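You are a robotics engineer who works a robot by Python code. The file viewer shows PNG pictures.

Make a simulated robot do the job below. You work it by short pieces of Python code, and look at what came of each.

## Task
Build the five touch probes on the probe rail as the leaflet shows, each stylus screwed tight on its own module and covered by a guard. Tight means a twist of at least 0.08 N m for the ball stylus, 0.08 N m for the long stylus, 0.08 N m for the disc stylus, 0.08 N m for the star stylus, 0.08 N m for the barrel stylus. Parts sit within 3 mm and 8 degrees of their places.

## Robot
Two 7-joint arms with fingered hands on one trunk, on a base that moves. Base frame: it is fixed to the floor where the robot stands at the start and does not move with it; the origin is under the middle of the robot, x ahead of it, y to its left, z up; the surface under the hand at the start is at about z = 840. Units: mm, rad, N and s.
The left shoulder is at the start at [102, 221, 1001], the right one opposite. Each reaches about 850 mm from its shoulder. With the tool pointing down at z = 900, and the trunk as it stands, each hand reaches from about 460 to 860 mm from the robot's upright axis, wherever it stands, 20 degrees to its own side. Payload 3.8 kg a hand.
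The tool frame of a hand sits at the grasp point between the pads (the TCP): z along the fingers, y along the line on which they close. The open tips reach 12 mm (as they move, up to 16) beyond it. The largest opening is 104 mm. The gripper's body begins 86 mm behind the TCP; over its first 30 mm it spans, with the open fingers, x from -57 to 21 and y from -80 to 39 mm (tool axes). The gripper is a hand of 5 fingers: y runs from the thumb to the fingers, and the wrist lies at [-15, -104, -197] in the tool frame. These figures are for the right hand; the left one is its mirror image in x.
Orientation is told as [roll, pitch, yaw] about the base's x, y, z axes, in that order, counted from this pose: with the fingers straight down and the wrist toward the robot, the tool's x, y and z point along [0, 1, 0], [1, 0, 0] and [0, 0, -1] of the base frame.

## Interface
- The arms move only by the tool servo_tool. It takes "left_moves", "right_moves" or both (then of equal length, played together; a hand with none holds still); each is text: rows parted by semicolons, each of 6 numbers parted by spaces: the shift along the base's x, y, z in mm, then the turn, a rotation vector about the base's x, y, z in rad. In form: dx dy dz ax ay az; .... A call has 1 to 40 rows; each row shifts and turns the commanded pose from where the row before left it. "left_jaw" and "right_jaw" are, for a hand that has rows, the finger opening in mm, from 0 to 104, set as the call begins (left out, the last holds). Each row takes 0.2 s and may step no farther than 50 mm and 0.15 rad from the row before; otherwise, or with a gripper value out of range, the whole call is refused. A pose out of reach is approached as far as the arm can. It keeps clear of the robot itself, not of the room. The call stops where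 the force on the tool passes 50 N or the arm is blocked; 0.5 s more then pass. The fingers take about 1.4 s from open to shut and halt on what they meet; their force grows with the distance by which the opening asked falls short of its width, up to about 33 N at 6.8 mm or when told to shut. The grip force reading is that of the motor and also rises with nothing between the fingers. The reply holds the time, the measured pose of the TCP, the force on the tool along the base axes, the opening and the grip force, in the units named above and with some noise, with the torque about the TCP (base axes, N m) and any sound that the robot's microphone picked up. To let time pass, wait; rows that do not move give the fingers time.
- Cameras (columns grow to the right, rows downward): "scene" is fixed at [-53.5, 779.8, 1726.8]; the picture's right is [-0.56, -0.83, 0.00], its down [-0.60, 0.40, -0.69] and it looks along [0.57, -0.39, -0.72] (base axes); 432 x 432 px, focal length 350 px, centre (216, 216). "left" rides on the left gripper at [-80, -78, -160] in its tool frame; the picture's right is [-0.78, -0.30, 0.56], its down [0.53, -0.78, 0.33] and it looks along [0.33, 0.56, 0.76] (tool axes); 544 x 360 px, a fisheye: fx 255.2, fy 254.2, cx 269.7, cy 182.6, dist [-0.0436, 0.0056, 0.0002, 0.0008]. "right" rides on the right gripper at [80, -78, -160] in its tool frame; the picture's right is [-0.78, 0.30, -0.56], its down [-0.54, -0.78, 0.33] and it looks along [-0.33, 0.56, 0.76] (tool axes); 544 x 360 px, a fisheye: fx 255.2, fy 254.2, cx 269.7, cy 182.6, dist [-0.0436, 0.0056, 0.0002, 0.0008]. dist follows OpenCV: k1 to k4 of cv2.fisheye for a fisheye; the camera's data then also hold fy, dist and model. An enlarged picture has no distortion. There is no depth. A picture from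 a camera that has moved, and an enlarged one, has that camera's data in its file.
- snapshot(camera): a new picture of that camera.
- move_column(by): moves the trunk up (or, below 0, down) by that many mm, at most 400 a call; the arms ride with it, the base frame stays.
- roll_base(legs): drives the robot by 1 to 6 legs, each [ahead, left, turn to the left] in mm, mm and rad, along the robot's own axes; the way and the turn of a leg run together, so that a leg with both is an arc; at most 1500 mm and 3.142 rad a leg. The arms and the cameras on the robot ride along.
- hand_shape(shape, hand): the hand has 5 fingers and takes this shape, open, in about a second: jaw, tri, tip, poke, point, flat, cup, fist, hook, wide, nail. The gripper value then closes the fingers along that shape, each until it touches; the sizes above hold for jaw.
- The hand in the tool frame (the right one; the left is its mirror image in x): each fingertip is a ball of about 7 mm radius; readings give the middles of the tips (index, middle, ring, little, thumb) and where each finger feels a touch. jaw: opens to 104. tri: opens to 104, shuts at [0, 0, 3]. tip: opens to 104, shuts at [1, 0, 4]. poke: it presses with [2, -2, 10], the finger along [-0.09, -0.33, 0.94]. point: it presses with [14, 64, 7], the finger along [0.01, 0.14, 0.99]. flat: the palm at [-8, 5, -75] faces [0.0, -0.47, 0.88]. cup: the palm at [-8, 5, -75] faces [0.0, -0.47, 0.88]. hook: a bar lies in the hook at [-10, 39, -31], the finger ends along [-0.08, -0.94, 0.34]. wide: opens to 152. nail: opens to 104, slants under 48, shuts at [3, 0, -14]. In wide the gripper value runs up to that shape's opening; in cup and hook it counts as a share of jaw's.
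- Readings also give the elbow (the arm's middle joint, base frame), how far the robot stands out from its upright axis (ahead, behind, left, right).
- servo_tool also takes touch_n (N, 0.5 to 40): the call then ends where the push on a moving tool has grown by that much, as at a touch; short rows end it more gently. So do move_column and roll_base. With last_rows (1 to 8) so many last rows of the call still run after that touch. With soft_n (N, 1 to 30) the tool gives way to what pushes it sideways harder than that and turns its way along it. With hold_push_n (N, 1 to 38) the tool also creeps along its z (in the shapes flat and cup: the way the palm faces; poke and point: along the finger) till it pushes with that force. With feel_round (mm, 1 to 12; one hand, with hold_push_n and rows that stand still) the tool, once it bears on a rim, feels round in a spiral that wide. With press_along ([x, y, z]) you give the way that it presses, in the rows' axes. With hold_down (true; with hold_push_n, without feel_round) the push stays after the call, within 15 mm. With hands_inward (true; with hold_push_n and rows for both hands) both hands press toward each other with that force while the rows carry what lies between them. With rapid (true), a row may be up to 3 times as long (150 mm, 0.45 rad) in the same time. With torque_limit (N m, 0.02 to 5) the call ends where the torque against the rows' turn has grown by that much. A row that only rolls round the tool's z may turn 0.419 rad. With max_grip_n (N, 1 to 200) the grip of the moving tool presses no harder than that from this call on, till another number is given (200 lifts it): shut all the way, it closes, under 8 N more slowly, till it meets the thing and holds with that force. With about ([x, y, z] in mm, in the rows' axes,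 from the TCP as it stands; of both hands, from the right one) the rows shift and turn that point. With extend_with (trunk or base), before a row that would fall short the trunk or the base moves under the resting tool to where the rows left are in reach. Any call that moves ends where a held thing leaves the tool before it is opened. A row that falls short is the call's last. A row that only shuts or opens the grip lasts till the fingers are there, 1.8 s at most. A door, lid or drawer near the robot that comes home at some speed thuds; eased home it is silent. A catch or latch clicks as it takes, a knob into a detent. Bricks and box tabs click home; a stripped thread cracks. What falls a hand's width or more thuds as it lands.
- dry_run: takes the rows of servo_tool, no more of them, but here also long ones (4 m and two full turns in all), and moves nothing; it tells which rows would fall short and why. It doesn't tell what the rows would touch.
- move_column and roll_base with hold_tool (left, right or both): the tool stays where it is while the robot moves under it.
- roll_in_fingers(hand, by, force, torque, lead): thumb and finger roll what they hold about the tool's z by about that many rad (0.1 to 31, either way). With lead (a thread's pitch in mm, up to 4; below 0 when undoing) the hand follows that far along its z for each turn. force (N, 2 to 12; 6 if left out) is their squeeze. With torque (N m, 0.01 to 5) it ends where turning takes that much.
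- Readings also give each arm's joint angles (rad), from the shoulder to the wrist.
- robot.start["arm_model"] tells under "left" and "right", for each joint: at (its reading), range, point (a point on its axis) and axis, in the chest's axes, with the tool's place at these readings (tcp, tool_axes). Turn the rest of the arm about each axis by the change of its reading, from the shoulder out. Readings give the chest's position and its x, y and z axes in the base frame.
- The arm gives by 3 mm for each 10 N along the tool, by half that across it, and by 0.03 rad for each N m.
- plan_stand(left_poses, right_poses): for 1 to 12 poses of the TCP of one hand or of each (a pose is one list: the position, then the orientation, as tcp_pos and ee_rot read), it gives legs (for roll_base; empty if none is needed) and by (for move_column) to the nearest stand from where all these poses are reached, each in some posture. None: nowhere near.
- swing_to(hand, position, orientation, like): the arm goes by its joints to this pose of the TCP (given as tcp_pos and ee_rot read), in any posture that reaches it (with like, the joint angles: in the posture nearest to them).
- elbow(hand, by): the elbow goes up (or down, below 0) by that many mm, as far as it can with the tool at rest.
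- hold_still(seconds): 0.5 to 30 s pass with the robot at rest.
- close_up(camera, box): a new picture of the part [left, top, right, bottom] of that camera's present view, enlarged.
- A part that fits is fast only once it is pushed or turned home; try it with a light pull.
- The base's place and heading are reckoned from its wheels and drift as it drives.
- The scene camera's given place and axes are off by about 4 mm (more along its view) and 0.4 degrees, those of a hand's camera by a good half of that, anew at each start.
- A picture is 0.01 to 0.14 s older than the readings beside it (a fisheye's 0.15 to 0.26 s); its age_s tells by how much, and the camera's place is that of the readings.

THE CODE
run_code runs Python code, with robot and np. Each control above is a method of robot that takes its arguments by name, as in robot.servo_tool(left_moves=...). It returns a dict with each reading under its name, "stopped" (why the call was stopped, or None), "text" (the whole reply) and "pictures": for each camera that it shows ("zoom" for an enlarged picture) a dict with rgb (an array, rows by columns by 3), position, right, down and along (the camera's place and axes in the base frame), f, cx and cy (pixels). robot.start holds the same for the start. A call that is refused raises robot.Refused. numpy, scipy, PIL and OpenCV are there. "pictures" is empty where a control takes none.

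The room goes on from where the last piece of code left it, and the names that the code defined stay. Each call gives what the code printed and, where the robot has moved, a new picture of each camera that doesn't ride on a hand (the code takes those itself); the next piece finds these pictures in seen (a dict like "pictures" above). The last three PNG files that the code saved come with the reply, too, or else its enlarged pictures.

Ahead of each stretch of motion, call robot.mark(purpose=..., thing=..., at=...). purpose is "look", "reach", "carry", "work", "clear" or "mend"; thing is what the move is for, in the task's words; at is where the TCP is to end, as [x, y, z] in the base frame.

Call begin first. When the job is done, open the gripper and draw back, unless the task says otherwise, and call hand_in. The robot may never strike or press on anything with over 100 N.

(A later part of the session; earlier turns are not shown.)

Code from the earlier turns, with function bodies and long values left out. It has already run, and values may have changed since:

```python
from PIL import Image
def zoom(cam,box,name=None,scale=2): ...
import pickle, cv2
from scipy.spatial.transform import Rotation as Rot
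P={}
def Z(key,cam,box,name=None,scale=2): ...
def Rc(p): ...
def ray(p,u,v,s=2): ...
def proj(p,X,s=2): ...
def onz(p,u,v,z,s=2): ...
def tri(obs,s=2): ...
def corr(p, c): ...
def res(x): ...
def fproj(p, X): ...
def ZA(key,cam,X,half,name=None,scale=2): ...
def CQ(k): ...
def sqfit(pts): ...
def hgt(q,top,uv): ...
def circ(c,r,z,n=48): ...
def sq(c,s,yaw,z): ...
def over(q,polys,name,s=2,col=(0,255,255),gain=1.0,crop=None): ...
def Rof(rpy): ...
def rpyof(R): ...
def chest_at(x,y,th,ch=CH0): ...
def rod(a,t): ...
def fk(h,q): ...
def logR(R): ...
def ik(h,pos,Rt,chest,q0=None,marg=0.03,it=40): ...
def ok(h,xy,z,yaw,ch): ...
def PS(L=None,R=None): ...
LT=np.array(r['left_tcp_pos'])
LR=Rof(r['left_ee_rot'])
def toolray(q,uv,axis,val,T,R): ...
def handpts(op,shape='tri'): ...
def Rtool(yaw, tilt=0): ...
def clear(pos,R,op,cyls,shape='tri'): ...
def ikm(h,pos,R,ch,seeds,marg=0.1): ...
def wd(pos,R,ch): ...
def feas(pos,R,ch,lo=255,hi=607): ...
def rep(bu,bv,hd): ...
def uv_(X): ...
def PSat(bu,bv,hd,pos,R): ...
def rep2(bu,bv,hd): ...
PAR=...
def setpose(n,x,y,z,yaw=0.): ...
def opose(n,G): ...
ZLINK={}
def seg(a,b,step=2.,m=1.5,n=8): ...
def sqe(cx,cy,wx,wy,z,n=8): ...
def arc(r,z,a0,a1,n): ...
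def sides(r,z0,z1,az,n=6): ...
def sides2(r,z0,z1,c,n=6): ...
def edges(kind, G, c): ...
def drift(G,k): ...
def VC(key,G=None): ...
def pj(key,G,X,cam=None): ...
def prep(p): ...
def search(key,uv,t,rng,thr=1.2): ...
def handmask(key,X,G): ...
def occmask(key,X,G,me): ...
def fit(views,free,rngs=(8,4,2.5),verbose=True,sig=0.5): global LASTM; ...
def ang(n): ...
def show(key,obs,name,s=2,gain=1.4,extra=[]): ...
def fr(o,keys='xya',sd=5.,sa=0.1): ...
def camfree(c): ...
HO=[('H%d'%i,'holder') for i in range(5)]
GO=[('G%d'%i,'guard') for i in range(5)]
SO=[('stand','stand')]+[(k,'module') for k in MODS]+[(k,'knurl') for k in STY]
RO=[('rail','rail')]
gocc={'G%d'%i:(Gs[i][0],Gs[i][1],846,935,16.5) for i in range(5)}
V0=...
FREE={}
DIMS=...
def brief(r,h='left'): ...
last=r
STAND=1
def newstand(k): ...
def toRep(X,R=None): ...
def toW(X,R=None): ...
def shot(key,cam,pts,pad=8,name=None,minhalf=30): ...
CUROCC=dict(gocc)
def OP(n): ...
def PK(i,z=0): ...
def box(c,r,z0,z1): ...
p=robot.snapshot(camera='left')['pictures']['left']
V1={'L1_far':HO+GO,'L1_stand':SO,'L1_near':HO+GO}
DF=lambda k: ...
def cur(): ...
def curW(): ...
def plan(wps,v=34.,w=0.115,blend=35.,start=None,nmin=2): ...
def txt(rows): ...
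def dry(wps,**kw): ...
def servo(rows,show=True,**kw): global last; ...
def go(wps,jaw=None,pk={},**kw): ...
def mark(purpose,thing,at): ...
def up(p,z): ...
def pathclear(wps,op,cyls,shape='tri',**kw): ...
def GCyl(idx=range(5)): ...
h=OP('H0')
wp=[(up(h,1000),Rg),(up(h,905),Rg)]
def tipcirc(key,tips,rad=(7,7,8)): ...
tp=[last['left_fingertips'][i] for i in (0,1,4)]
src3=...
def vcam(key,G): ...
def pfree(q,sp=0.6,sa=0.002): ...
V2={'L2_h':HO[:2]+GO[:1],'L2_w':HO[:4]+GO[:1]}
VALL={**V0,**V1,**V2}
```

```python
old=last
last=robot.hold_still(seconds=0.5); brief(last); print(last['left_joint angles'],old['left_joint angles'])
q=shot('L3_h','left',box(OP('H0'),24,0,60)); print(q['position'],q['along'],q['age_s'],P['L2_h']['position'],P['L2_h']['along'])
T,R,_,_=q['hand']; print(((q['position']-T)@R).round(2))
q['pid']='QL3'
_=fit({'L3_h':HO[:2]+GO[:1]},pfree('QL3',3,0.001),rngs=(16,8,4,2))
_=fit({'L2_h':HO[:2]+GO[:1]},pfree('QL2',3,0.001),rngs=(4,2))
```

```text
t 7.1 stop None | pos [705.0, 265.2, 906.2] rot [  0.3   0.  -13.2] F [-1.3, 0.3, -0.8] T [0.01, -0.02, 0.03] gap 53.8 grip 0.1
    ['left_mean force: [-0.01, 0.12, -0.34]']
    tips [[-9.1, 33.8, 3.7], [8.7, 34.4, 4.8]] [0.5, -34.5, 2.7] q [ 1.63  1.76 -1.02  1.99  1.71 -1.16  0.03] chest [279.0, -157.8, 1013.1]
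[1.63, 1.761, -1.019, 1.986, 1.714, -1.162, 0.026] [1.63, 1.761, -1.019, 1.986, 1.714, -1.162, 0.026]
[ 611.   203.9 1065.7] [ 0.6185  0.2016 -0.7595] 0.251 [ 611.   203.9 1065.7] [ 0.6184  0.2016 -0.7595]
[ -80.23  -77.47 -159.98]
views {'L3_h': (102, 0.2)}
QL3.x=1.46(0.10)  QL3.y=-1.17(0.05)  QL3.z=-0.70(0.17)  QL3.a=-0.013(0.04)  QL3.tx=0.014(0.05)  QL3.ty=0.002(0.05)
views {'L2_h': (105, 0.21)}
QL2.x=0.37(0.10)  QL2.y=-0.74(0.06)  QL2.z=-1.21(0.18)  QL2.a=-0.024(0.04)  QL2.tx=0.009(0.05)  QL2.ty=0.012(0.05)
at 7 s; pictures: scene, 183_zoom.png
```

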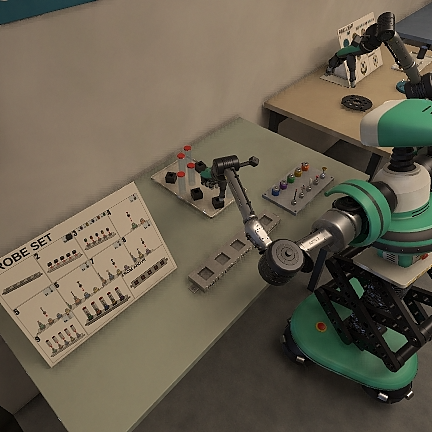

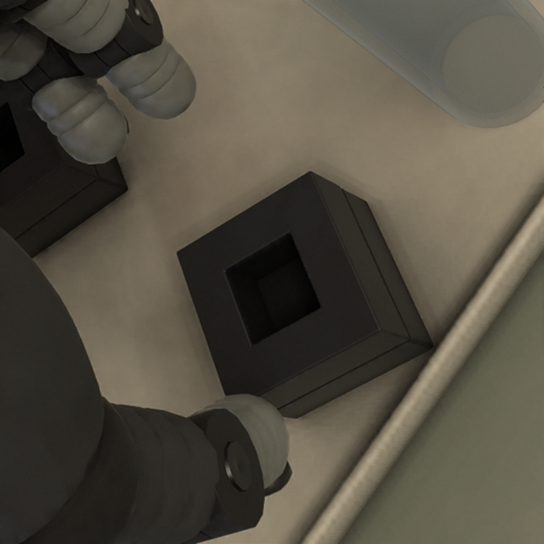

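```python
shot('L3_w','left',box(OP('H1'),20,0,27)+box(OP('H2'),20,0,27)+box(OP('G0'),15,0,90))['pid']='QL3'
shot('R3_stand','right',box(OP('orange'),20,0,30)+box(OP('green'),20,0,30))['pid']='QR3'
V3={'L3_h':HO[:2]+GO[:1],'L3_w':HO[:4]+GO[:1],'R3_stand':SO}
VALL={**V0,**V1,**V3}; VALL.pop('R1_stand')
for k in list(FREE):
    if k.startswith(('QL2','QR1')): FREE.pop(k)
FREE.update(pfree('QL1',3,0.005)); 
for q_ in ['QL','QR','QL3','QR3']: FREE.update(pfree(q_,0.4,0.001))
def pr(*names):
    for n in names:
        if n in 'SLR': print(n,np.round([PAR[n+str(i)]*(57.3 if i<3 else 1) for i in range(6)],2))
        elif n+'.x' in PAR: print(n,opose(n,PAR)[0].round(2),np.degrees([PAR[n+'.a'],PAR[n+'.tx'],PAR[n+'.ty']]).round(2))
        else: print(n,round(PAR[n],2))
_=fit(VALL,{**FREE,**DIMS},rngs=(5,2.5,2),verbose=False)
pr('L','R','D1','QL','QR','QL1','QL3','QR3','rail','H0','hold','pock','rail_pitch')
BIAS=np.zeros(3)
def toRep(X,R=None):
    D,t=drift(PAR,STAND); X=D.T@(np.array(X,float)-t-BIAS)
    return X if R is None else (X,D.T@R)
def toW(X,R=None):
    D,t=drift(PAR,STAND); X=D@np.array(X,float)+t+BIAS
    return X if R is None else (X,D@R)
def go(wps,jaw=None,pk={},still=2,**kw):
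    rows,Xs,Rw=plan(wps,**pk); rows=np.vstack([rows,np.zeros((still,6))])
    if jaw is not None: kw['left_jaw']=jaw
    r=servo(rows,**kw); p,R=cur()
    print('    err',(p-Xs[-1]).round(2),np.degrees(logR(R@Rw[-1].as_matrix().T)).round(2)); return r
BIAS=opose('QL3',PAR)[0]
print(curW()[0],OP('H0'))
```

```text
L [ 0.05  0.    0.13  0.74 -0.96 -3.75]
R [ 0.02 -0.16  0.06 -1.99 -1.14  3.29]
D1 [-0.55  0.25  0.  ] [0.16 0.   0.  ]
QL [-0.16  0.21  0.03] [ 0.02 -0.   -0.02]
QR [ 0.11 -0.25 -0.06] [-0.04 -0.03 -0.01]
QL1 [-2.04  1.59  2.51] [ 0.1  -0.05 -0.04]
QL3 [ 0.1  -0.32 -0.03] [-0.03  0.02  0.02]
QR3 [-0.07  0.3  -0.  ] [0.04 0.03 0.01]
rail [500.08 327.63 864.14] [13.63  0.    0.  ]
H0 [704.27 265.71 845.1 ] [-13.36   0.     0.  ]
hold 35.73
pock 37.17
rail_pitch 73.93
[704.378581   265.27754723 906.17330689] [704.26565988 265.70509337 845.10063779]
at 7 s; pictures: 186_zoom.png, 188_zoom.png
```

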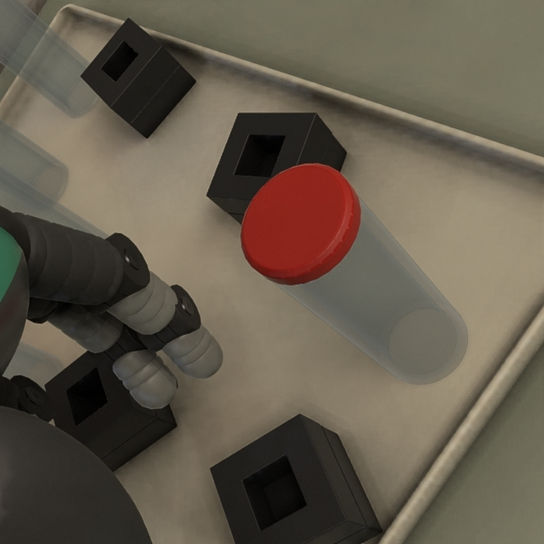

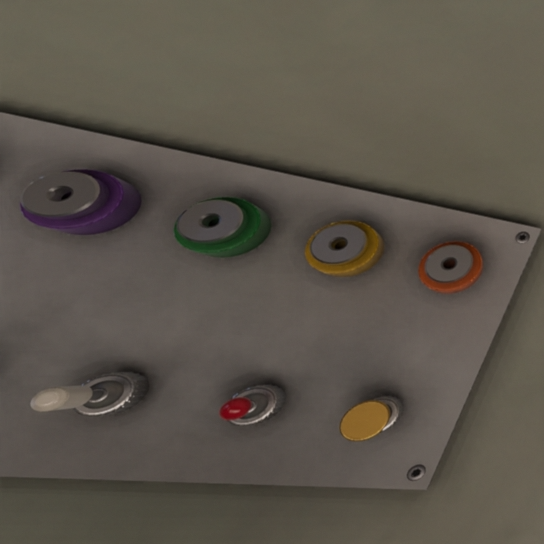

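```python
h=OP('H0'); Rg=Rtool(np.degrees(PAR['H0.a']))
mark('reach','holder',up(h,870))
go([(up(h,870),Rg)],pk=dict(v=14),still=0)
r=servo(np.zeros((1,6)),left_jaw=0,max_grip_n=15); print(r['text'])
q=shot('L4_h','left',box(OP('H0'),22,0,27)); q['pid']='QL4'
show('L4_h',HO[:1],'a.png',extra=tipcirc('L4_h',[last['left_fingertips'][i] for i in (0,1,4)]))
```

```text
t 8.5 stop None | pos [705.3, 263.6, 870.3] rot [ -0.5  -0.2 -13.8] F [0.2, 1.4, 0.6] T [0.02, -0.01, -0.01] gap 53.8 grip 0.0
    ["left joints allow a turn about the tool's z of: [1.745, -1.571]"]
    tips [[-9.1, 33.8, 3.7], [8.7, 34.4, 4.8]] [0.5, -34.5, 2.7] q [ 1.58  1.79 -1.09  2.01  1.71 -1.04  0.  ] chest [278.9, -157.7, 1013.1]
    err [ 0.41 -2.03  0.27] [-0.5  -0.11 -0.24]
t 10.2 stop None | pos [705.5, 263.3, 870.2] rot [ -0.5  -0.2 -13.8] F [-0.1, -0.2, -0.1] T [0.01, -0.01, -0.01] gap 31.4 grip 15.6
    ['left_mean force: [-0.02, 0.08, -0.09]', 'left_touch: [[-9.1, 16.4, 4.1], [9.5, 17.1, 4.2], -, -, [-0.9, -18.5, 3.2]]', "left joints allow a turn about the tool's z of: [1.745, -1.571]"]
    tips [[-8.2, 21.0, 4.5], [8.9, 22.7, 4.5]] [-0.9, -24.3, 2.6] q [ 1.58  1.79 -1.09  2.01  1.71 -1.04  0.  ] chest [279.0, -157.7, 1013.1]
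time: 10.2
left_tcp_pos: [705.5, 263.3, 870.2]
left_ee_rot: [-0.008, -0.004, -0.24]
left_ft_force: [-0.1, -0.2, -0.1]
left_mean force: [-0.02, 0.08, -0.09]
left_ft_torque: [0.01, -0.01, -0.01]
left_finger_gap: 31.4
left_grasp_force: 15.6
left_shape: tri
left_fingertips: [[-8.2, 21.0, 4.5], [8.9, 22.7, 4.5], [25.1, -7.0, -60.1], [36.0, -7.0, -66.2], [-0.9, -24.3, 2.6]]
left_touch: [[-9.1, 16.4, 4.1], [9.5, 17.1, 4.2], -, -, [-0.9, -18.5, 3.2]]
left_joint angles: [1.58, 1.794, -1.091, 2.014, 1.71, -1.038, 0.003]
left_elbow: [284.9, 355.0, 1027.3]
right_tcp_pos: [717.7, -279.8, 1171.9]
right_ee_rot: [-0.001, 0.002, 0.001]
right_ft_force: [-0.2, -0.2, 0.7]
right_mean force: [-0.25, 0.19, 0.05]
right_ft_torque: [0.01, 0.01, 0.01]
right_finger_gap: 103.6
right_grasp_force: 0.1
right_shape: jaw
right_fingertips: [[5.9, 57.7, 2.9], [-10.3, 58.9, 3.2], [-28.0, 58.3, -0.4], [-43.3, 57.1, -18.8], [0.0, -59.2, 2.2]]
right_joint angles: [2.412, 0.578, -1.051, 1.571, -1.696, 2.012, -2.208]
right_elbow: [534.8, -515.9, 1140.4]
left joints allow a turn about the tool's z of: [1.745, -1.571]
trunk travel left (down, up): [-100.0, 356.0]
robot x, y, heading: [214.5, -152.9, 0.003]
stands out: [580.0, 370.0, 573.0, 438.0]
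chest position: [279.0, -157.7, 1013.1]
chest axes: [[0.9452, 0.0005, -0.3265], [-0.0005, 1.0, -0.0001], [0.3265, 0.0003, 0.9452]]
at 10 s; pictures: scene, a.png
```

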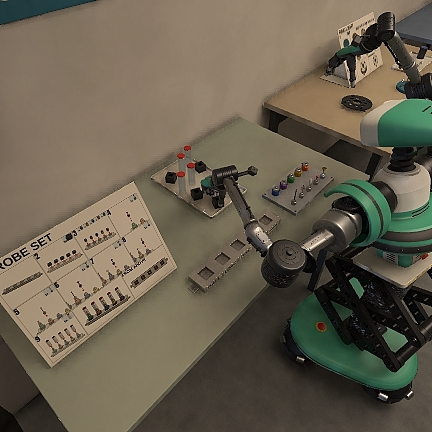

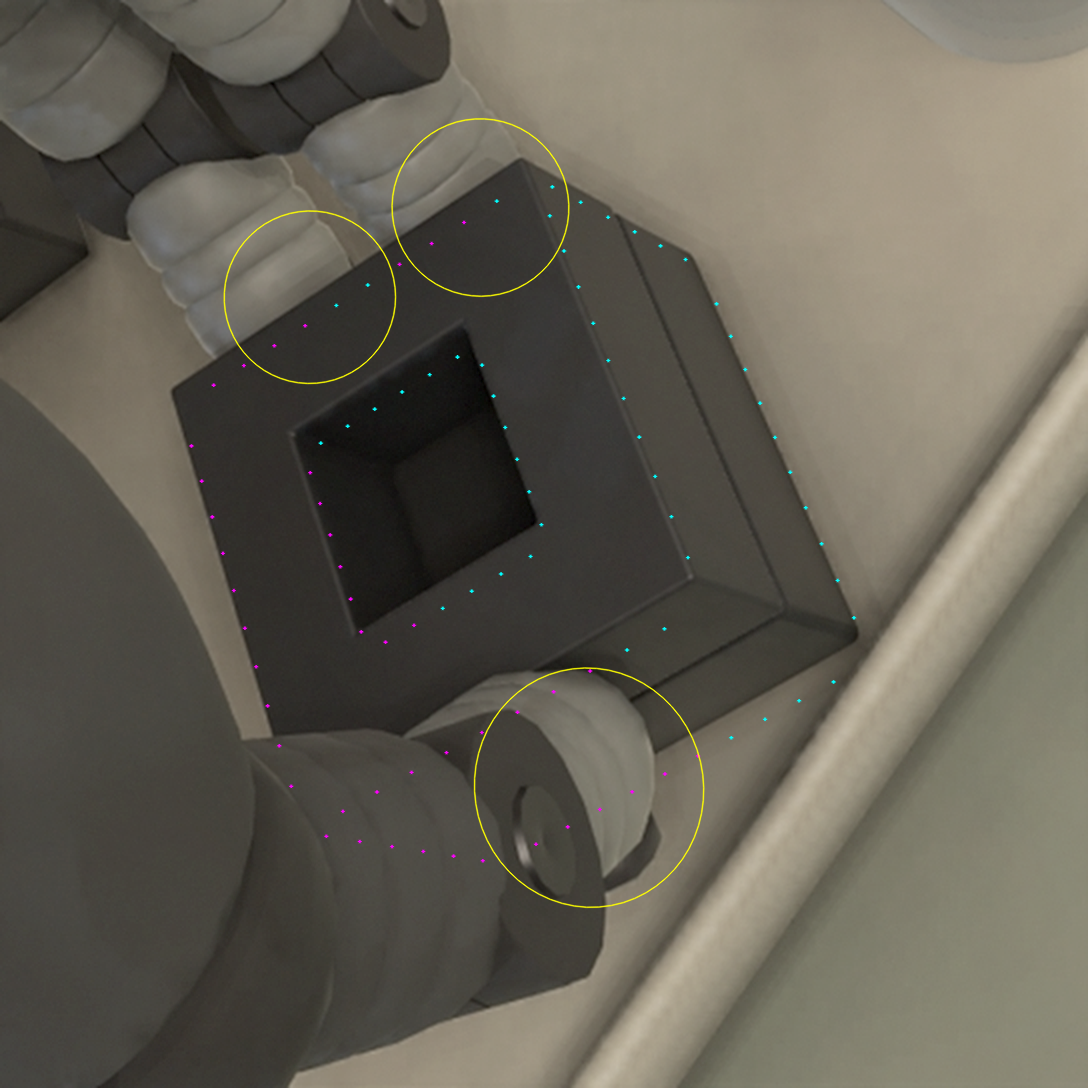

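```python
q2=shot('L4_w','left',box(OP('H1'),20,0,27)+box(OP('H2'),20,0,27)+box(OP('G0'),15,0,90)); q2['pid']='QL4'
for k in ['L_lh','L3_h','L4_h','L4_w']:
    T,R,_,_=P[k]['hand']; print(k,((P[k]['position']-T)@R).round(2),np.degrees(logR(R.T@Rc(P[k])@(LR.T@Rc(P['L_lh'])).T)).round(2))
_=fit({'L4_w':HO[1:4]+GO[:1]},pfree('QL4',3,0.01),rngs=(12,8,4,2))
show('L4_w',HO+GO,'a.png')
```

```text
L_lh [ -81.38  -76.38 -159.52] [0. 0. 0.]
L3_h [ -80.23  -77.47 -159.98] [-0.03 -0.16  0.12]
L4_h [ -80.08  -77.36 -159.98] [-0.02  0.02  0.3 ]
L4_w [ -80.08  -77.36 -159.98] [-0.02  0.02  0.3 ]
views {'L4_w': (195, 0.22)}
QL4.x=-0.21(0.13)  QL4.y=-0.00(0.05)  QL4.z=-0.42(0.16)  QL4.a=0.111(0.02)  QL4.tx=0.071(0.06)  QL4.ty=0.066(0.03)
at 10 s; pictures: a.png
```

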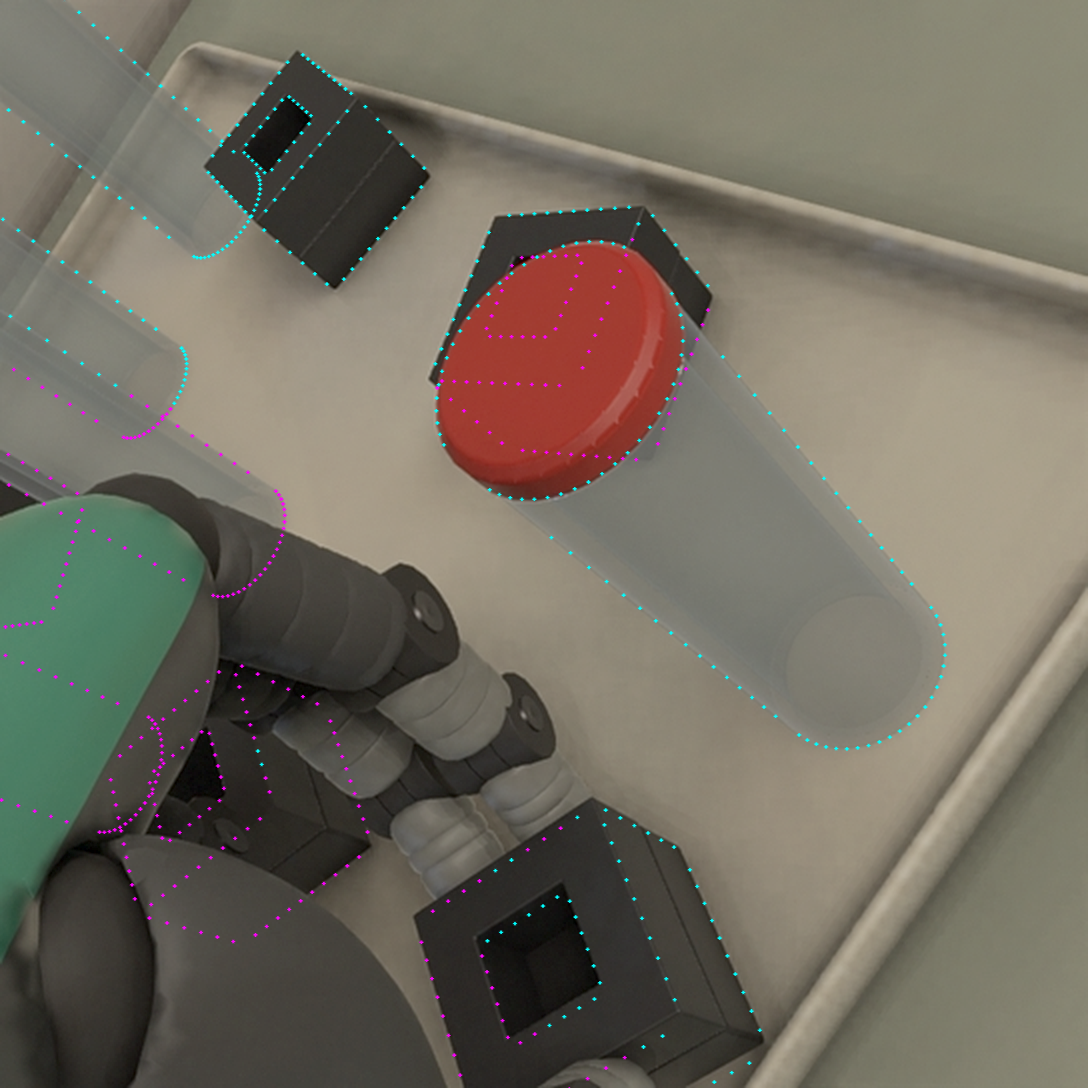

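```python
src4='''
M0=np.array([-80.3,-77.3,-159.9]); RM=P['L3_h']['hand'][1].T@Rc(P['L3_h'])
def cur():
    p=robot.snapshot(camera='left')['pictures']['left']; R=Rc(p)@RM.T
    return p['position']-R@M0,R
def shot(key,cam,pts,pad=8,name=None,minhalf=30,pid=None):
    rr=robot.snapshot(camera=cam); p=rr['pictures'][cam]; pts=np.atleast_2d(pts)
    uv=fproj(p,np.array([toRep(x) for x in pts]) if cam!='scene' else pts); h,w=p['rgb'].shape[:2]
    lo=uv.min(0)-pad; hi=uv.max(0)+pad; c=(lo+hi)/2; hf=np.maximum((hi-lo)/2,minhalf if cam!='scene' else 18)
    lo=np.maximum(c-hf,0); hi=np.minimum(c+hf,[w,h])
    q=Z(key,cam,[lo[0],lo[1],hi[0],hi[1]],name); q['stand']=STAND; q['cid']={'left':'L','right':'R','scene':'S'}[cam]
    if cam!='right': q['hand']=(*cur(),last['left_finger_gap']+2,last['left_shape'])
    q['tips']=last['left_fingertips']; q['occ']=dict(CUROCC)
    if cam!='scene': q['pid']=pid or 'Q'+key.split('_')[0]
    return q
def setR(n,T,R):
    a=Rot.from_matrix(R).as_euler('XYZ'); ZLINK.pop(n,None)
    PAR.update({n+'.x':T[0],n+'.y':T[1],n+'.z':T[2],n+'.tx':a[0],n+'.ty':a[1],n+'.a':a[2]})
def incam(n,key):
    pos,R=vcam(key,PAR); T,Ro=opose(n,PAR); return R.T@(T-pos),R.T@Ro
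def fromcam(n,key,c):
    pos,R=vcam(key,PAR); setR(n,pos+R@c[0],R@c[1])
def intool(n,key):
    T,R,_,_=P[key]['hand']; T,R=toW(T,R); To,Ro=opose(n,PAR); return R.T@(To-T),R.T@Ro
def toolfor(inh,To,Ro):
    R=Ro@inh[1].T; return To-R@inh[0],R
def Rz(a): return rod(np.array([0,0,1.]),a)
def yawof(R): return np.degrees(rpyof(R)).round(1)
'''
exec(src4); BIAS=np.zeros(3)
T_,R_=cur()
for k in ['L4_h','L4_w']: P[k]['hand']=(T_,R_,34,'tri')
setpose('A',*OP('H0'),PAR['H0.a']); ZLINK['A']='ztray'
Dy=Rtool(-13.4)[:,1]*2.6; PAR['A.x']+=Dy[0]; PAR['A.y']+=Dy[1]
_=fit({'L4_h':[('A','holder')],'L4_w':[('A','holder')]},fr('A'),rngs=(8,4,2))
inh=intool('A','L4_h'); inc=incam('A','L4_h'); print(inh[0].round(2),np.degrees(logR(inh[1]@Rz(0)@np.array([[0,1,0],[1,0,0],[0,0,-1.]]))).round(1))
Tt,Rt=toolfor(inh,PK(4,8),Rz(PAR['rail.a']-np.pi/2)); print(Tt,yawof(Rt))
p0,Rq=curW()
wp=[(up(p0,912),Rq),(np.array([615,232,918]),Rtool(-45)),(up(Tt,910),Rt),(Tt,Rt)]
print(pathclear(wp,36,GCyl())); dry(wp)
```

```text
views {'L4_h': (34, 0.26), 'L4_w': (40, 0.12)}
A.x=705.69(0.05)  A.y=265.33(0.03)  A.a=-13.064(0.20)
[ 1.43  0.24 25.41] [ 0.2  0.3 -0.7]
[533.58074154 183.97148639 897.55180142] [ -0.3  -0.2 -77.1]
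[  5.  76.  80. 152. 183.]
13 rows: every row is in reach
at 10 s; pictures: scene
```

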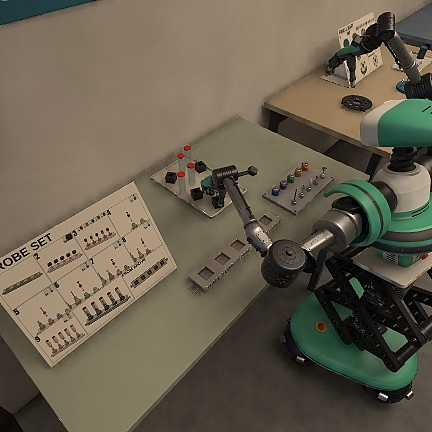

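```python
wp=[(up(p0,912),Rq),(np.array([610,258,918]),Rtool(-38)),(up(Tt,912),Rt),(Tt,Rt)]
c=pathclear(wp,36,GCyl()); print(c)
assert c.min()>14
mark('carry','holder',PK(4,13))
go(wp)
CUROCC=dict(gocc)
q=shot('L5_h','left',box(PK(4),26,0,35)); 
p=robot.snapshot(camera='left')['pictures']['left']; Image.fromarray(p['rgb']).resize((1088,720),Image.LANCZOS).save('b.png')
fromcam('A','L5_h',inc)
show('L5_h',RO+[('A','holder')],'a.png')
T,R=cur(); print(T-last['left_tcp_pos'],np.degrees(logR(R@Rof(last['left_ee_rot']).T)))
```

```text
[ 14.  76.  80. 152. 183.]
Traceback (most recent call last):
  File "code37", line 3, in <module>
    assert c.min()>14
           ^^^^^^^^^^
AssertionError
at 10 s; pictures: none, as the robot has not moved
```

```python
mark('carry','holder',PK(4,13))
go(wp)
CUROCC=dict(gocc)
q=shot('L5_h','left',box(PK(4),26,0,35)); 
p=robot.snapshot(camera='left')['pictures']['left']; Image.fromarray(p['rgb']).resize((1088,720),Image.LANCZOS).save('b.png')
fromcam('A','L5_h',inc)
show('L5_h',RO+[('A','holder')],'a.png')
T,R=cur(); print(T-last['left_tcp_pos'],np.degrees(logR(R@Rof(last['left_ee_rot']).T)))
```

```text
t 13.4 stop None | pos [532.9, 184.5, 900.2] rot [ -0.2  -0.2 -76.9] F [0.7, -0.1, -1.6] T [0.02, 0.02, 0.02] gap 30.4 grip 15.1
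    ['left_mean force: [0.11, -0.32, -0.62]', 'left_touch: [[-9.5, 17.1, 4.0], [7.9, 16.1, 3.6], -, -, [-0.5, -19.6, 3.2]]', "left joints allow a turn about the tool's z of: [1.047, -0.698]"]
    tips [[-9.8, 20.9, 3.3], [8.2, 21.2, 4.3]] [-1.1, -24.9, 3.0] q [ 1.83  2.05 -1.21  2.25  2.37 -1.48 -1.07] chest [277.7, -157.7, 1015.1]
    err [0.39 0.3  1.97] [ 0.15 -0.16  0.25]
[ 1.57594169 -0.16271386 -0.68204568] [ 0.09765821 -0.12235149 -0.03246909]
at 13 s; pictures: scene, b.png, a.png
```

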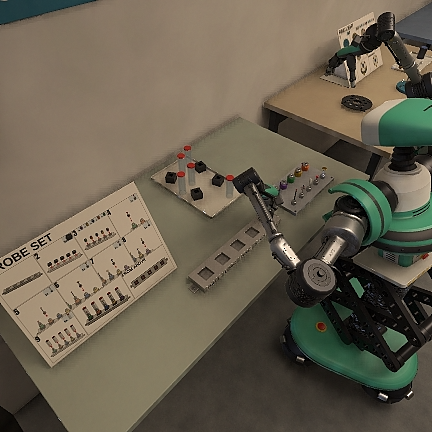

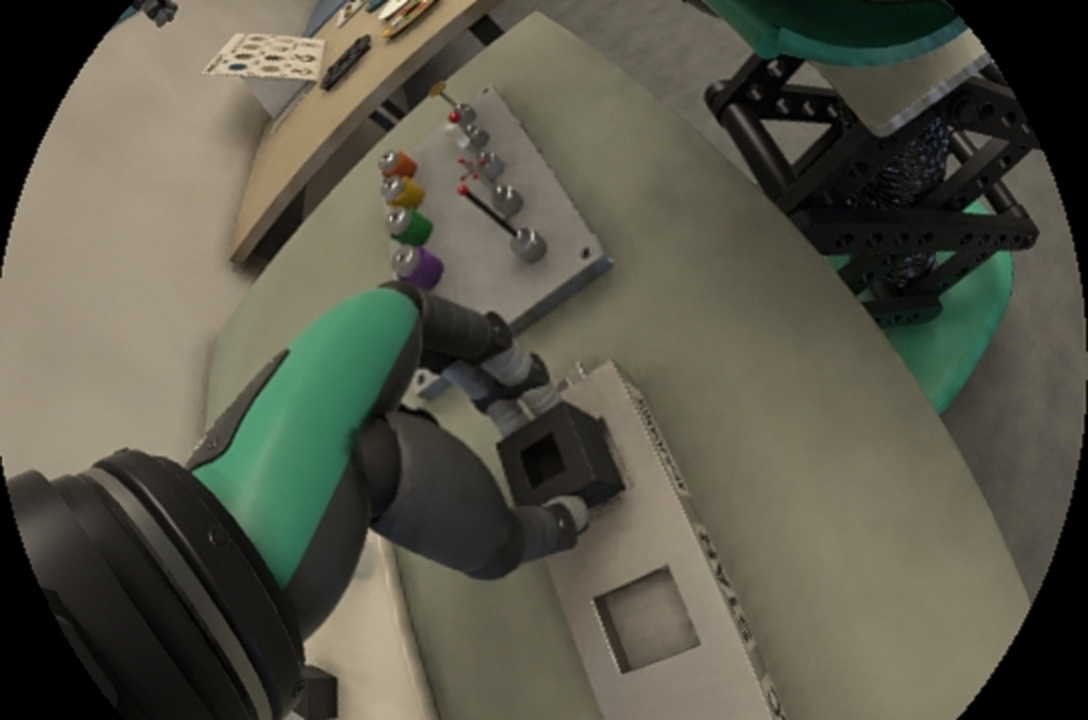

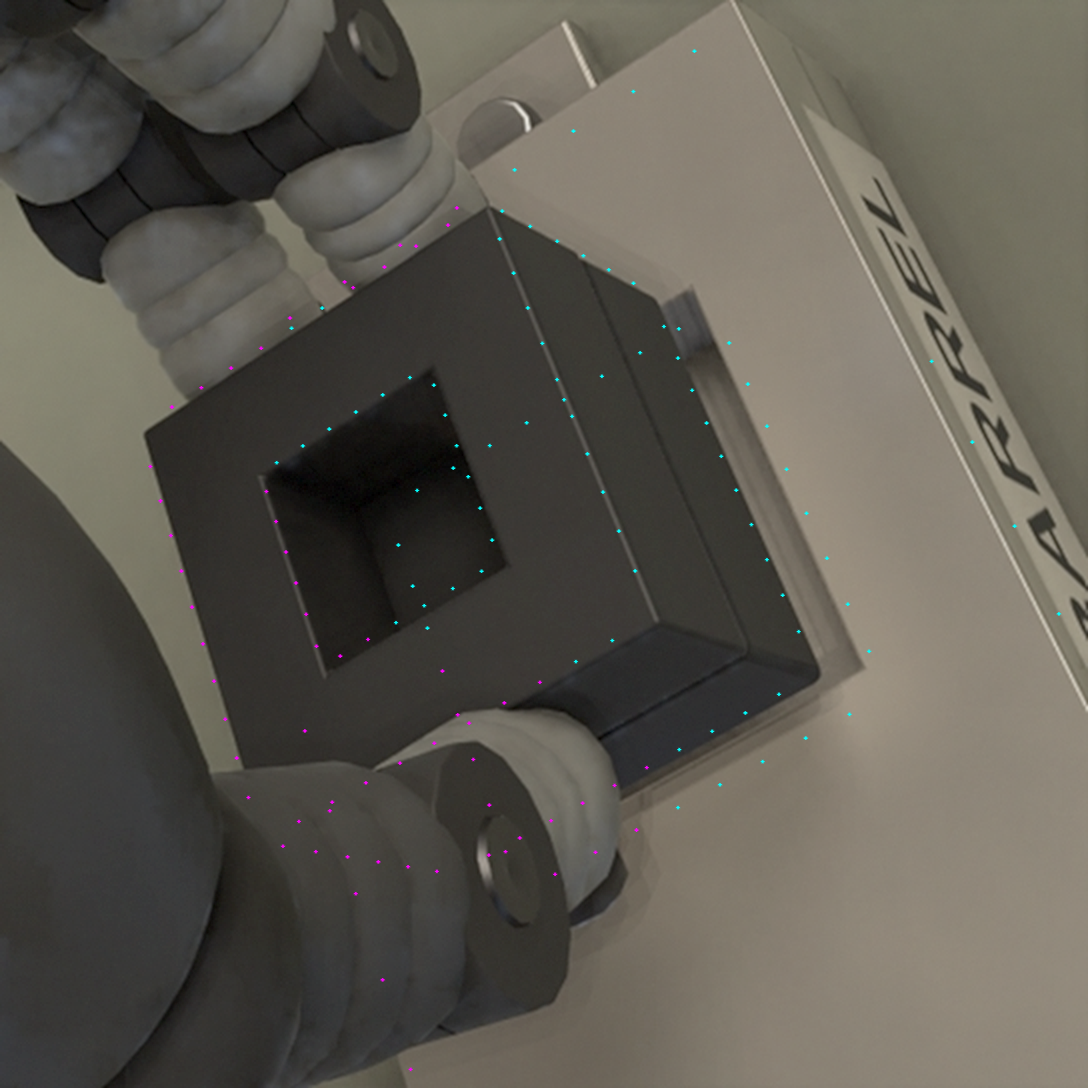

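```python
src5='''
def seg(a,b,step=2.,m=1.5,n=8):
    e=min(0.1,1.0/n); s=np.linspace(e,1-e,n)[:,None]; a=np.array(a,float); b=np.array(b,float)
    return np.c_[a*(1-s)+b*s,np.tile((b-a)/np.linalg.norm(b-a),(n,1))]
def occmask(key,X,G,me):
    pos,_=vcam(key,G); ok=np.ones(len(X),bool)
    for n,(x,y,z0,z1,r) in P[key].get('occ',{}).items():
        if n==me: continue
        for z in np.linspace(z0,z1,14):
            s=(z-pos[2])/(X[:,2]-pos[2]); Y=pos+(X-pos)*s[:,None]
            ok&=~((s<1)&(np.hypot(Y[:,0]-x,Y[:,1]-y)<r))
    for n,(T,R,parts) in P[key].get('solid',{}).items():
        if n==me: continue
        o=(pos-T)@R; Y=(X-T)@R
        for shp,r,z0,z1 in parts:
            for z in np.arange(z0,z1+0.01,1.0):
                s=(z-o[2])/(Y[:,2]-o[2]); W_=o+(Y-o)*s[:,None]
                dd=np.abs(W_[:,:2]).max(1) if shp=='b' else np.hypot(W_[:,0],W_[:,1])
                ok&=~((s<1)&(dd<r))
    return ok
SOL={'holder':[('b',18.7,0,27)],'module':[('c',15,0,20),('c',11.3,20,30),('b',8.8,-12,0)],'knurl':[('c',10,0,15),('c',4,15,70)],'guard':[('c',15.5,0,90)]}
def solid(key,*obs):
    for n,kind in obs: P[key].setdefault('solid',{})[n]=(*opose(n,PAR),SOL[kind])
_edges0=edges
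def edges(kind,G,c):
    if kind=='railn':
        E=[]
        for i in range(5): E+=sqe(0,(2-i)*G['rail_pitch'],G['pock'],G['pock'],0,14)
        o=sqe(0,0,G['rail_w'],G['rail_l'],0,90); o2=sqe(0,0,G['rail_w'],G['rail_l'],0,20); E+=[o2[0],o[1],o2[2],o[3]]
        return np.vstack(E)
    return _edges0(kind,G,c)
RN=[('rail','railn')]
'''
exec(src5)
shot('L5_w','left',box(PK(3),36,0,0)+box(PK(4),36,0,0))
shot('L5_s','left',box(OP('long'),12,0,60)+box(OP('purple'),15,0,30)+box(OP('orange'),15,0,30)+box(OP('disc'),15,0,50))
for k in ['L5_h','L5_w']: solid(k,('A','holder'))
V5={'L5_h':RN,'L5_w':RN,'L5_s':SO}
_=fit({'L5_w':RN},pfree('QL5',4,0.002),rngs=(20,12,6,3))
_=fit(V5,pfree('QL5',4,0.002),rngs=(4,2))
VALL.update(V5); VALL['L4_w']=HO[1:4]+GO[:1]
for q_ in ['QL4','QL5']: FREE.update(pfree(q_,0.25,0.001))
for q_ in ['QL','QL3']: FREE.update(pfree(q_,0.25,0.001))
_=fit(VALL,{**FREE,**DIMS},rngs=(3,2.5,2),verbose=False)
pr('L','R','D1','QL','QR','QL3','QL4','QL5','rail','H0','hold','pock','rail_pitch','ztray','zstand')
show('L5_w',RN,'a.png'); show('L5_s',SO,'b.png'); show('L4_h',[],'c.png',extra=tipcirc('L4_h',[[-8.2, 21.0, 4.5], [8.9, 22.7, 4.5],[-0.9, -24.3, 2.6]]))
```

```text
views {'L5_w': (151, 0.15)}
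QL5.x=-1.83(0.10)  QL5.y=2.37(0.09)  QL5.z=0.59(0.18)  QL5.a=-0.035(0.05)  QL5.tx=0.108(0.09)  QL5.ty=-0.025(0.10)
views {'L5_h': (39, 0.47), 'L5_w': (139, 0.19), 'L5_s': (491, 0.22)}
QL5.x=-1.74(0.05)  QL5.y=2.37(0.04)  QL5.z=0.32(0.09)  QL5.a=-0.035(0.01)  QL5.tx=0.170(0.02)  QL5.ty=0.022(0.04)
L [-0.1  -0.03  0.03  2.38 -2.17 -4.67]
R [ 0.12 -0.2  -0.07 -0.53 -0.61  4.11]
D1 [-0.16  0.7   0.01] [0.16 0.   0.  ]
QL [-0.04  0.21 -0.01] [ 0.01 -0.01 -0.07]
QR [ 0.12 -0.36 -0.09] [-0.04 -0.04 -0.01]
QL3 [ 0.22 -0.3   0.11] [-0.03 -0.   -0.01]
QL4 [-0.11  0.05 -0.28] [0.08 0.03 0.02]
QL5 [-0.07  0.11  0.18] [-0.06  0.06  0.02]
rail [499.59 325.67 864.34] [13.81  0.    0.  ]
H0 [703.83 264.35 845.37] [-13.17   0.     0.  ]
hold 35.71
pock 37.18
rail_pitch 73.9
ztray 845.37
zstand 854.81
at 13 s; pictures: a.png, b.png, c.png
```

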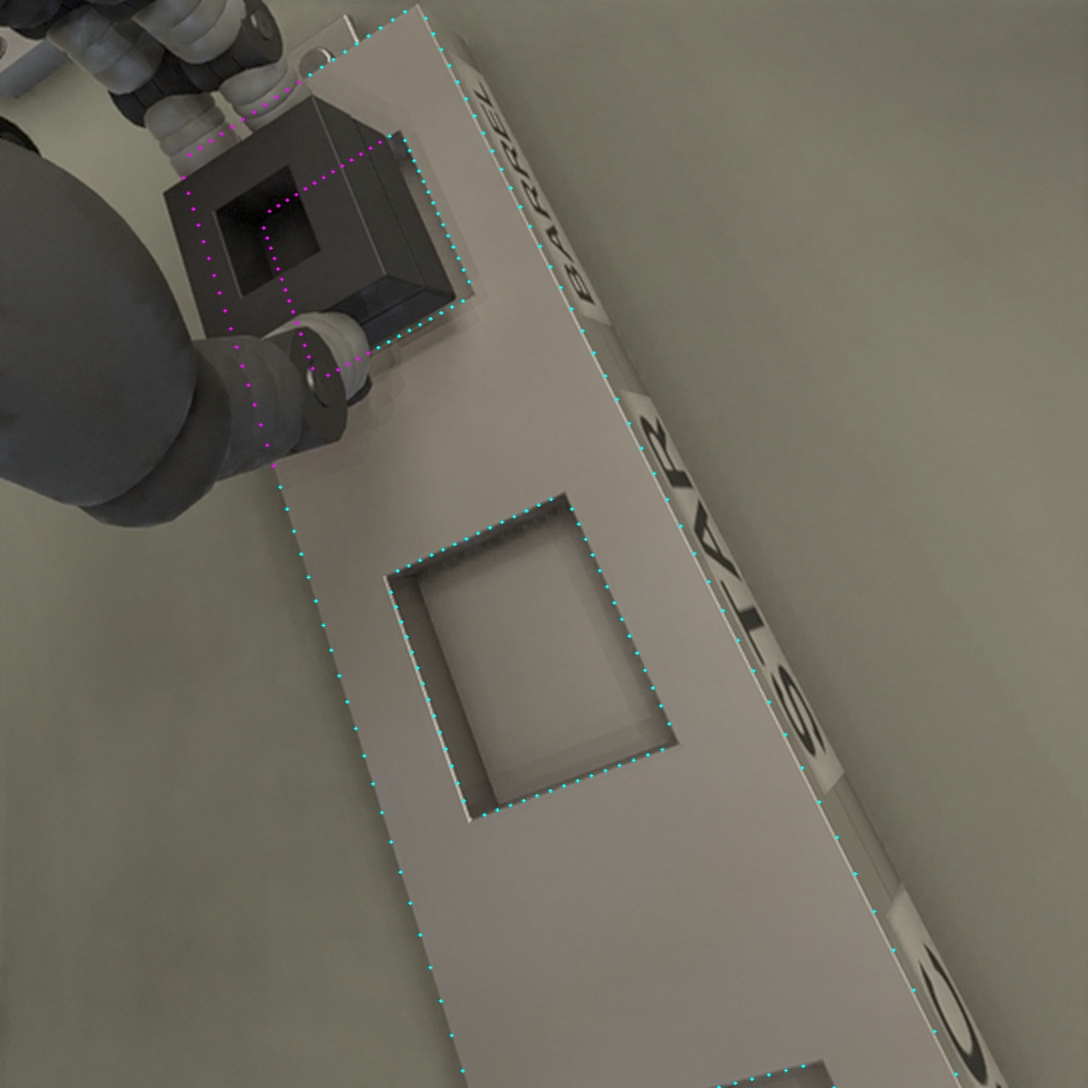

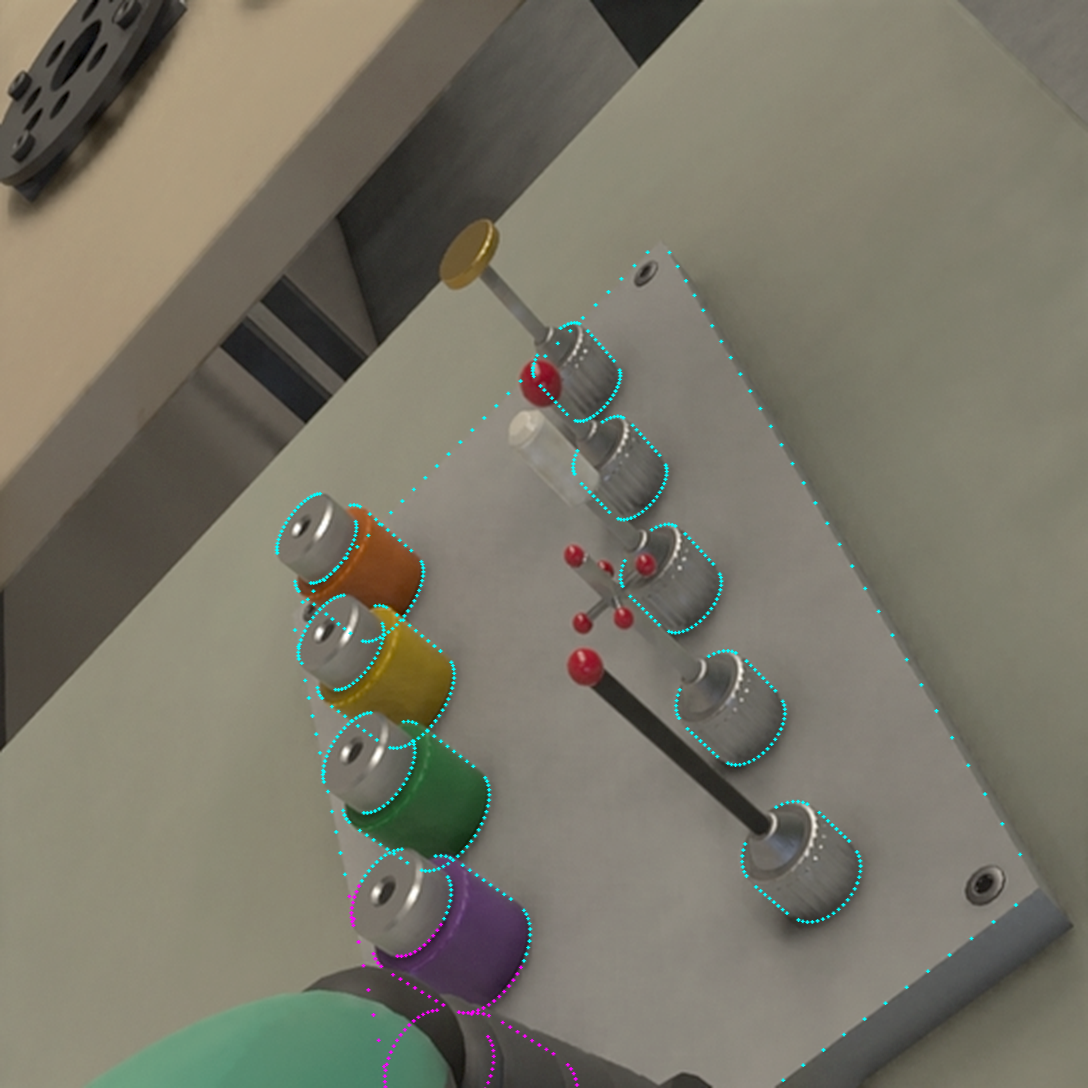

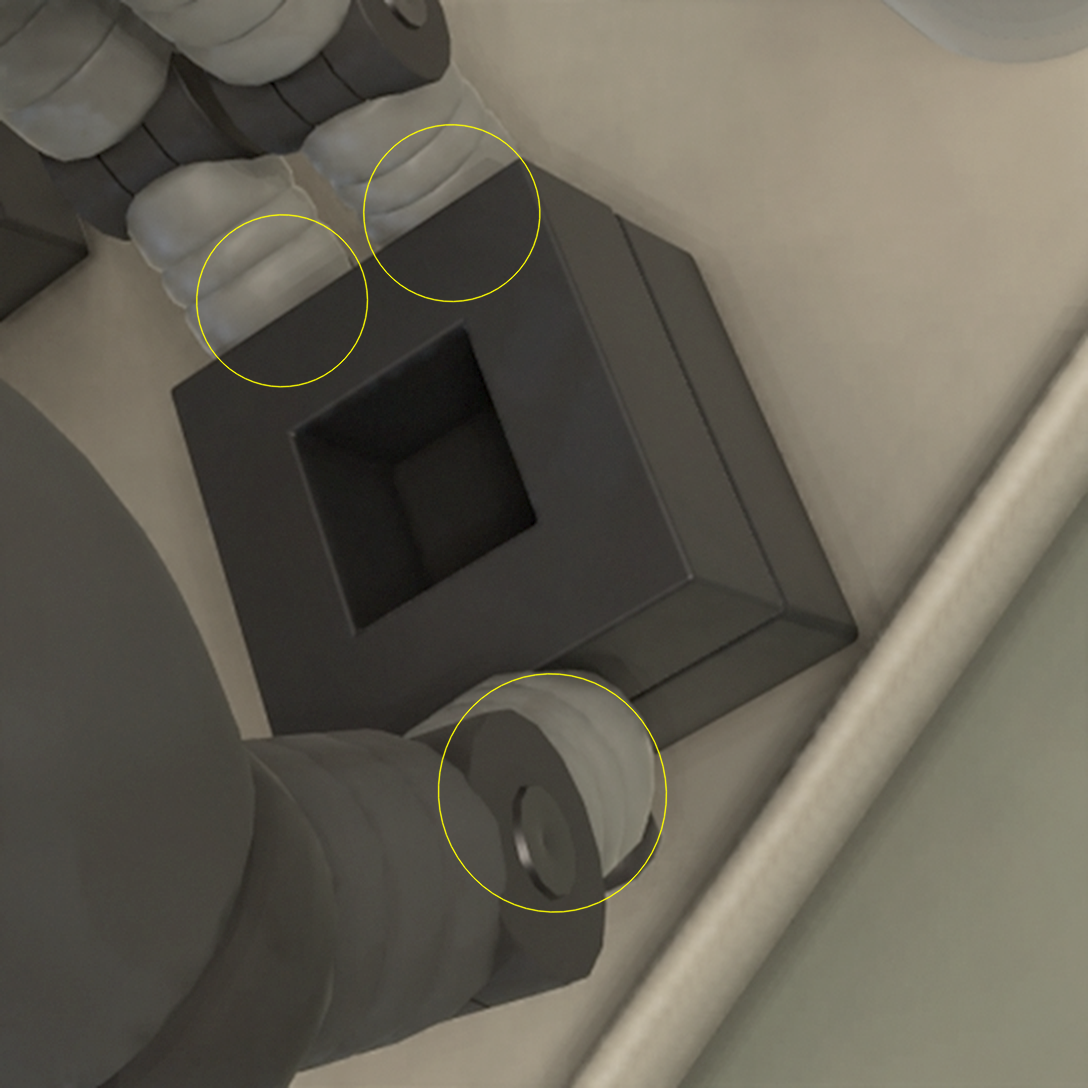

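```python
def handmask(key,X,G):
    p=P[key]
    if 'hand' not in p: return np.ones(len(X),bool)
    T,R,op,shape=p['hand']; D,t=drift(G,p.get('stand',0)); h=handpts(op,shape); C=(h[:,:3]@R.T+T)@D.T+t
    pos,_=vcam(key,G); dd=X-pos; L=np.linalg.norm(dd,axis=1); dd=dd/L[:,None]; s=np.clip((C-pos)@dd.T,0,L[None,:])
    dist=np.linalg.norm(C[:,None,:]-pos-s[...,None]*dd[None],axis=2)-h[:,3:4]
    dist[s>=L[None,:]]+=4
    dist[:12]+=2
    return dist.min(0)>0.5
def heldfit(keys,kind,inc,sp=1.0,sz=0.4,st=0.02,sa=0.04,rngs=(10,5,2.5),n='A'):
    fromcam(n,keys[0],inc)
    F={n+'.x':(PAR[n+'.x'],sp),n+'.y':(PAR[n+'.y'],sp),n+'.z':(PAR[n+'.z'],sz),n+'.tx':(PAR[n+'.tx'],st),n+'.ty':(PAR[n+'.ty'],st),n+'.a':(PAR[n+'.a'],sa)}
    T0=opose(n,PAR)[0].copy(); fit({k:[(n,kind)] for k in keys},F,rngs=rngs); print('    slip',(opose(n,PAR)[0]-T0).round(2))
    return incam(n,keys[0])
def align(To,Ro,n='A'):
    """tool pose (world) that takes the held thing from its fitted pose to To,Ro"""
    T,R=curW(); Ta,Ra=opose(n,PAR); dR=Ro@Ra.T
    print('    to go',(To-Ta).round(2),np.degrees(logR(dR)).round(2))
    return To+dR@(T-Ta),dR@R
def near90(a,ref): return ref+np.round((a-ref)/(np.pi/2))*np.pi/2
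setpose('A',*OP('H0'),PAR['H0.a']); ZLINK['A']='ztray'; PAR['A.x']+=Dy[0]*.7; PAR['A.y']+=Dy[1]*.7
_=fit({'L4_h':[('A','holder')],'L4_w':[('A','holder')]},fr('A'),rngs=(10,4,2)); inc=incam('A','L4_h'); print('in tool',intool('A','L4_h')[0])
inc=heldfit(['L5_h','L5_w'],'holder',inc)
show('L5_h',RN+[('A','holder')],'a.png')
Tt,Rt=align(PK(4,3),Rz(near90(PAR['A.a'],PAR['rail.a'])))
```

```text
views {'L4_h': (51, 0.33), 'L4_w': (59, 0.17)}
A.x=705.27(0.03)  A.y=264.05(0.03)  A.a=-12.731(0.16)
in tool [-0.44814912 -0.11659038 25.15593778]
views {'L5_h': (58, 0.26), 'L5_w': (66, 0.21)}
A.x=533.15(0.11)  A.y=185.24(0.10)  A.z=875.04(0.20)  A.tx=0.145(0.17)  A.ty=-0.057(0.13)  A.a=-76.046(0.16)
    slip [-0.62  0.56  0.22]
    to go [ 1.72 -3.1  -7.7 ] [-0.15  0.06 -0.14]
at 13 s; pictures: a.png
```

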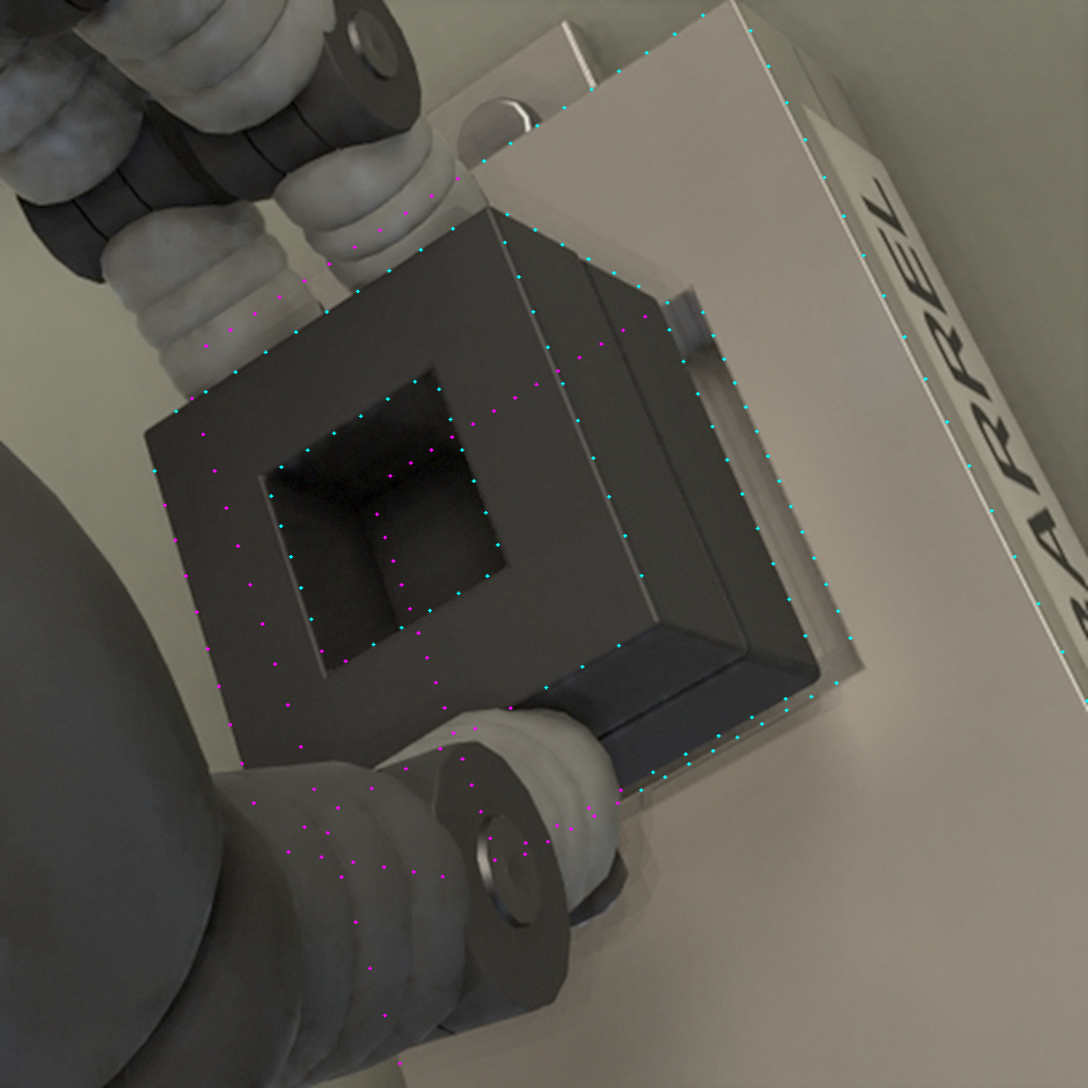

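```python
NS=6
def look(pts,wide=None,kind='holder',static=RN,**kw):
    global NS,inc
    NS+=1; ks=['L%d_h'%NS]; shot(ks[0],'left',pts)
    if wide is not None: ks.append('L%d_w'%NS); shot(ks[1],'left',wide)
    F=pfree('QL%d'%NS,0.3,0.001)
    if kind:
        inc=heldfit(ks,kind,inc,**kw)
        for k in ks: solid(k,('A',kind))
    Ta=opose('A',PAR)[0].copy()
    if static: fit({k:static for k in ks},F,rngs=(5,2.5),verbose=False)
    if kind: fromcam('A',ks[0],inc)
    pr('QL%d'%NS); 
    return ks
go([(Tt,Rt)],pk=dict(v=6))
ks=look(box(PK(4),26,0,35),box(PK(3),36,0,0)+box(PK(4),36,0,0))
show(ks[0],RN+[('A','holder')],'a.png')
Tt,Rt=align(PK(4,0),Rz(near90(PAR['A.a'],PAR['rail.a'])))
```

```text
t 15.2 stop None | pos [535.9, 182.5, 890.6] rot [ -0.2  -0.2 -76.9] F [0.2, -0.4, -0.5] T [-0.01, -0.01, 0.0] gap 30.4 grip 15.1
    ['left_mean force: [0.16, 0.17, -0.54]', 'left_touch: [[-9.4, 16.8, 4.3], [8.1, 16.2, 4.5], -, -, [-1.1, -20.3, 2.6]]', "left joints allow a turn about the tool's z of: [1.047, -0.698]"]
    tips [[-9.8, 20.9, 3.3], [8.2, 21.2, 4.3]] [-1.1, -24.9, 3.0] q [ 1.84  2.05 -1.24  2.26  2.35 -1.46 -1.07] chest [278.9, -158.5, 1013.8]
    err [-0.47  0.64 -2.25] [ 0.16 -0.04  0.06]
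views {'L7_h': (56, 0.21), 'L7_w': (65, 0.2)}
A.x=534.39(0.11)  A.y=182.78(0.10)  A.z=865.08(0.20)  A.tx=0.063(0.17)  A.ty=-0.026(0.13)  A.a=-76.098(0.16)
    slip [-0.11  0.07  0.16]
QL7 [ 1.44 -0.55  0.92] [ 0.03 -0.01 -0.03]
    to go [-0.98 -0.08 -1.65] [-0.05  0.06 -0.13]
at 15 s; pictures: scene, a.png
```

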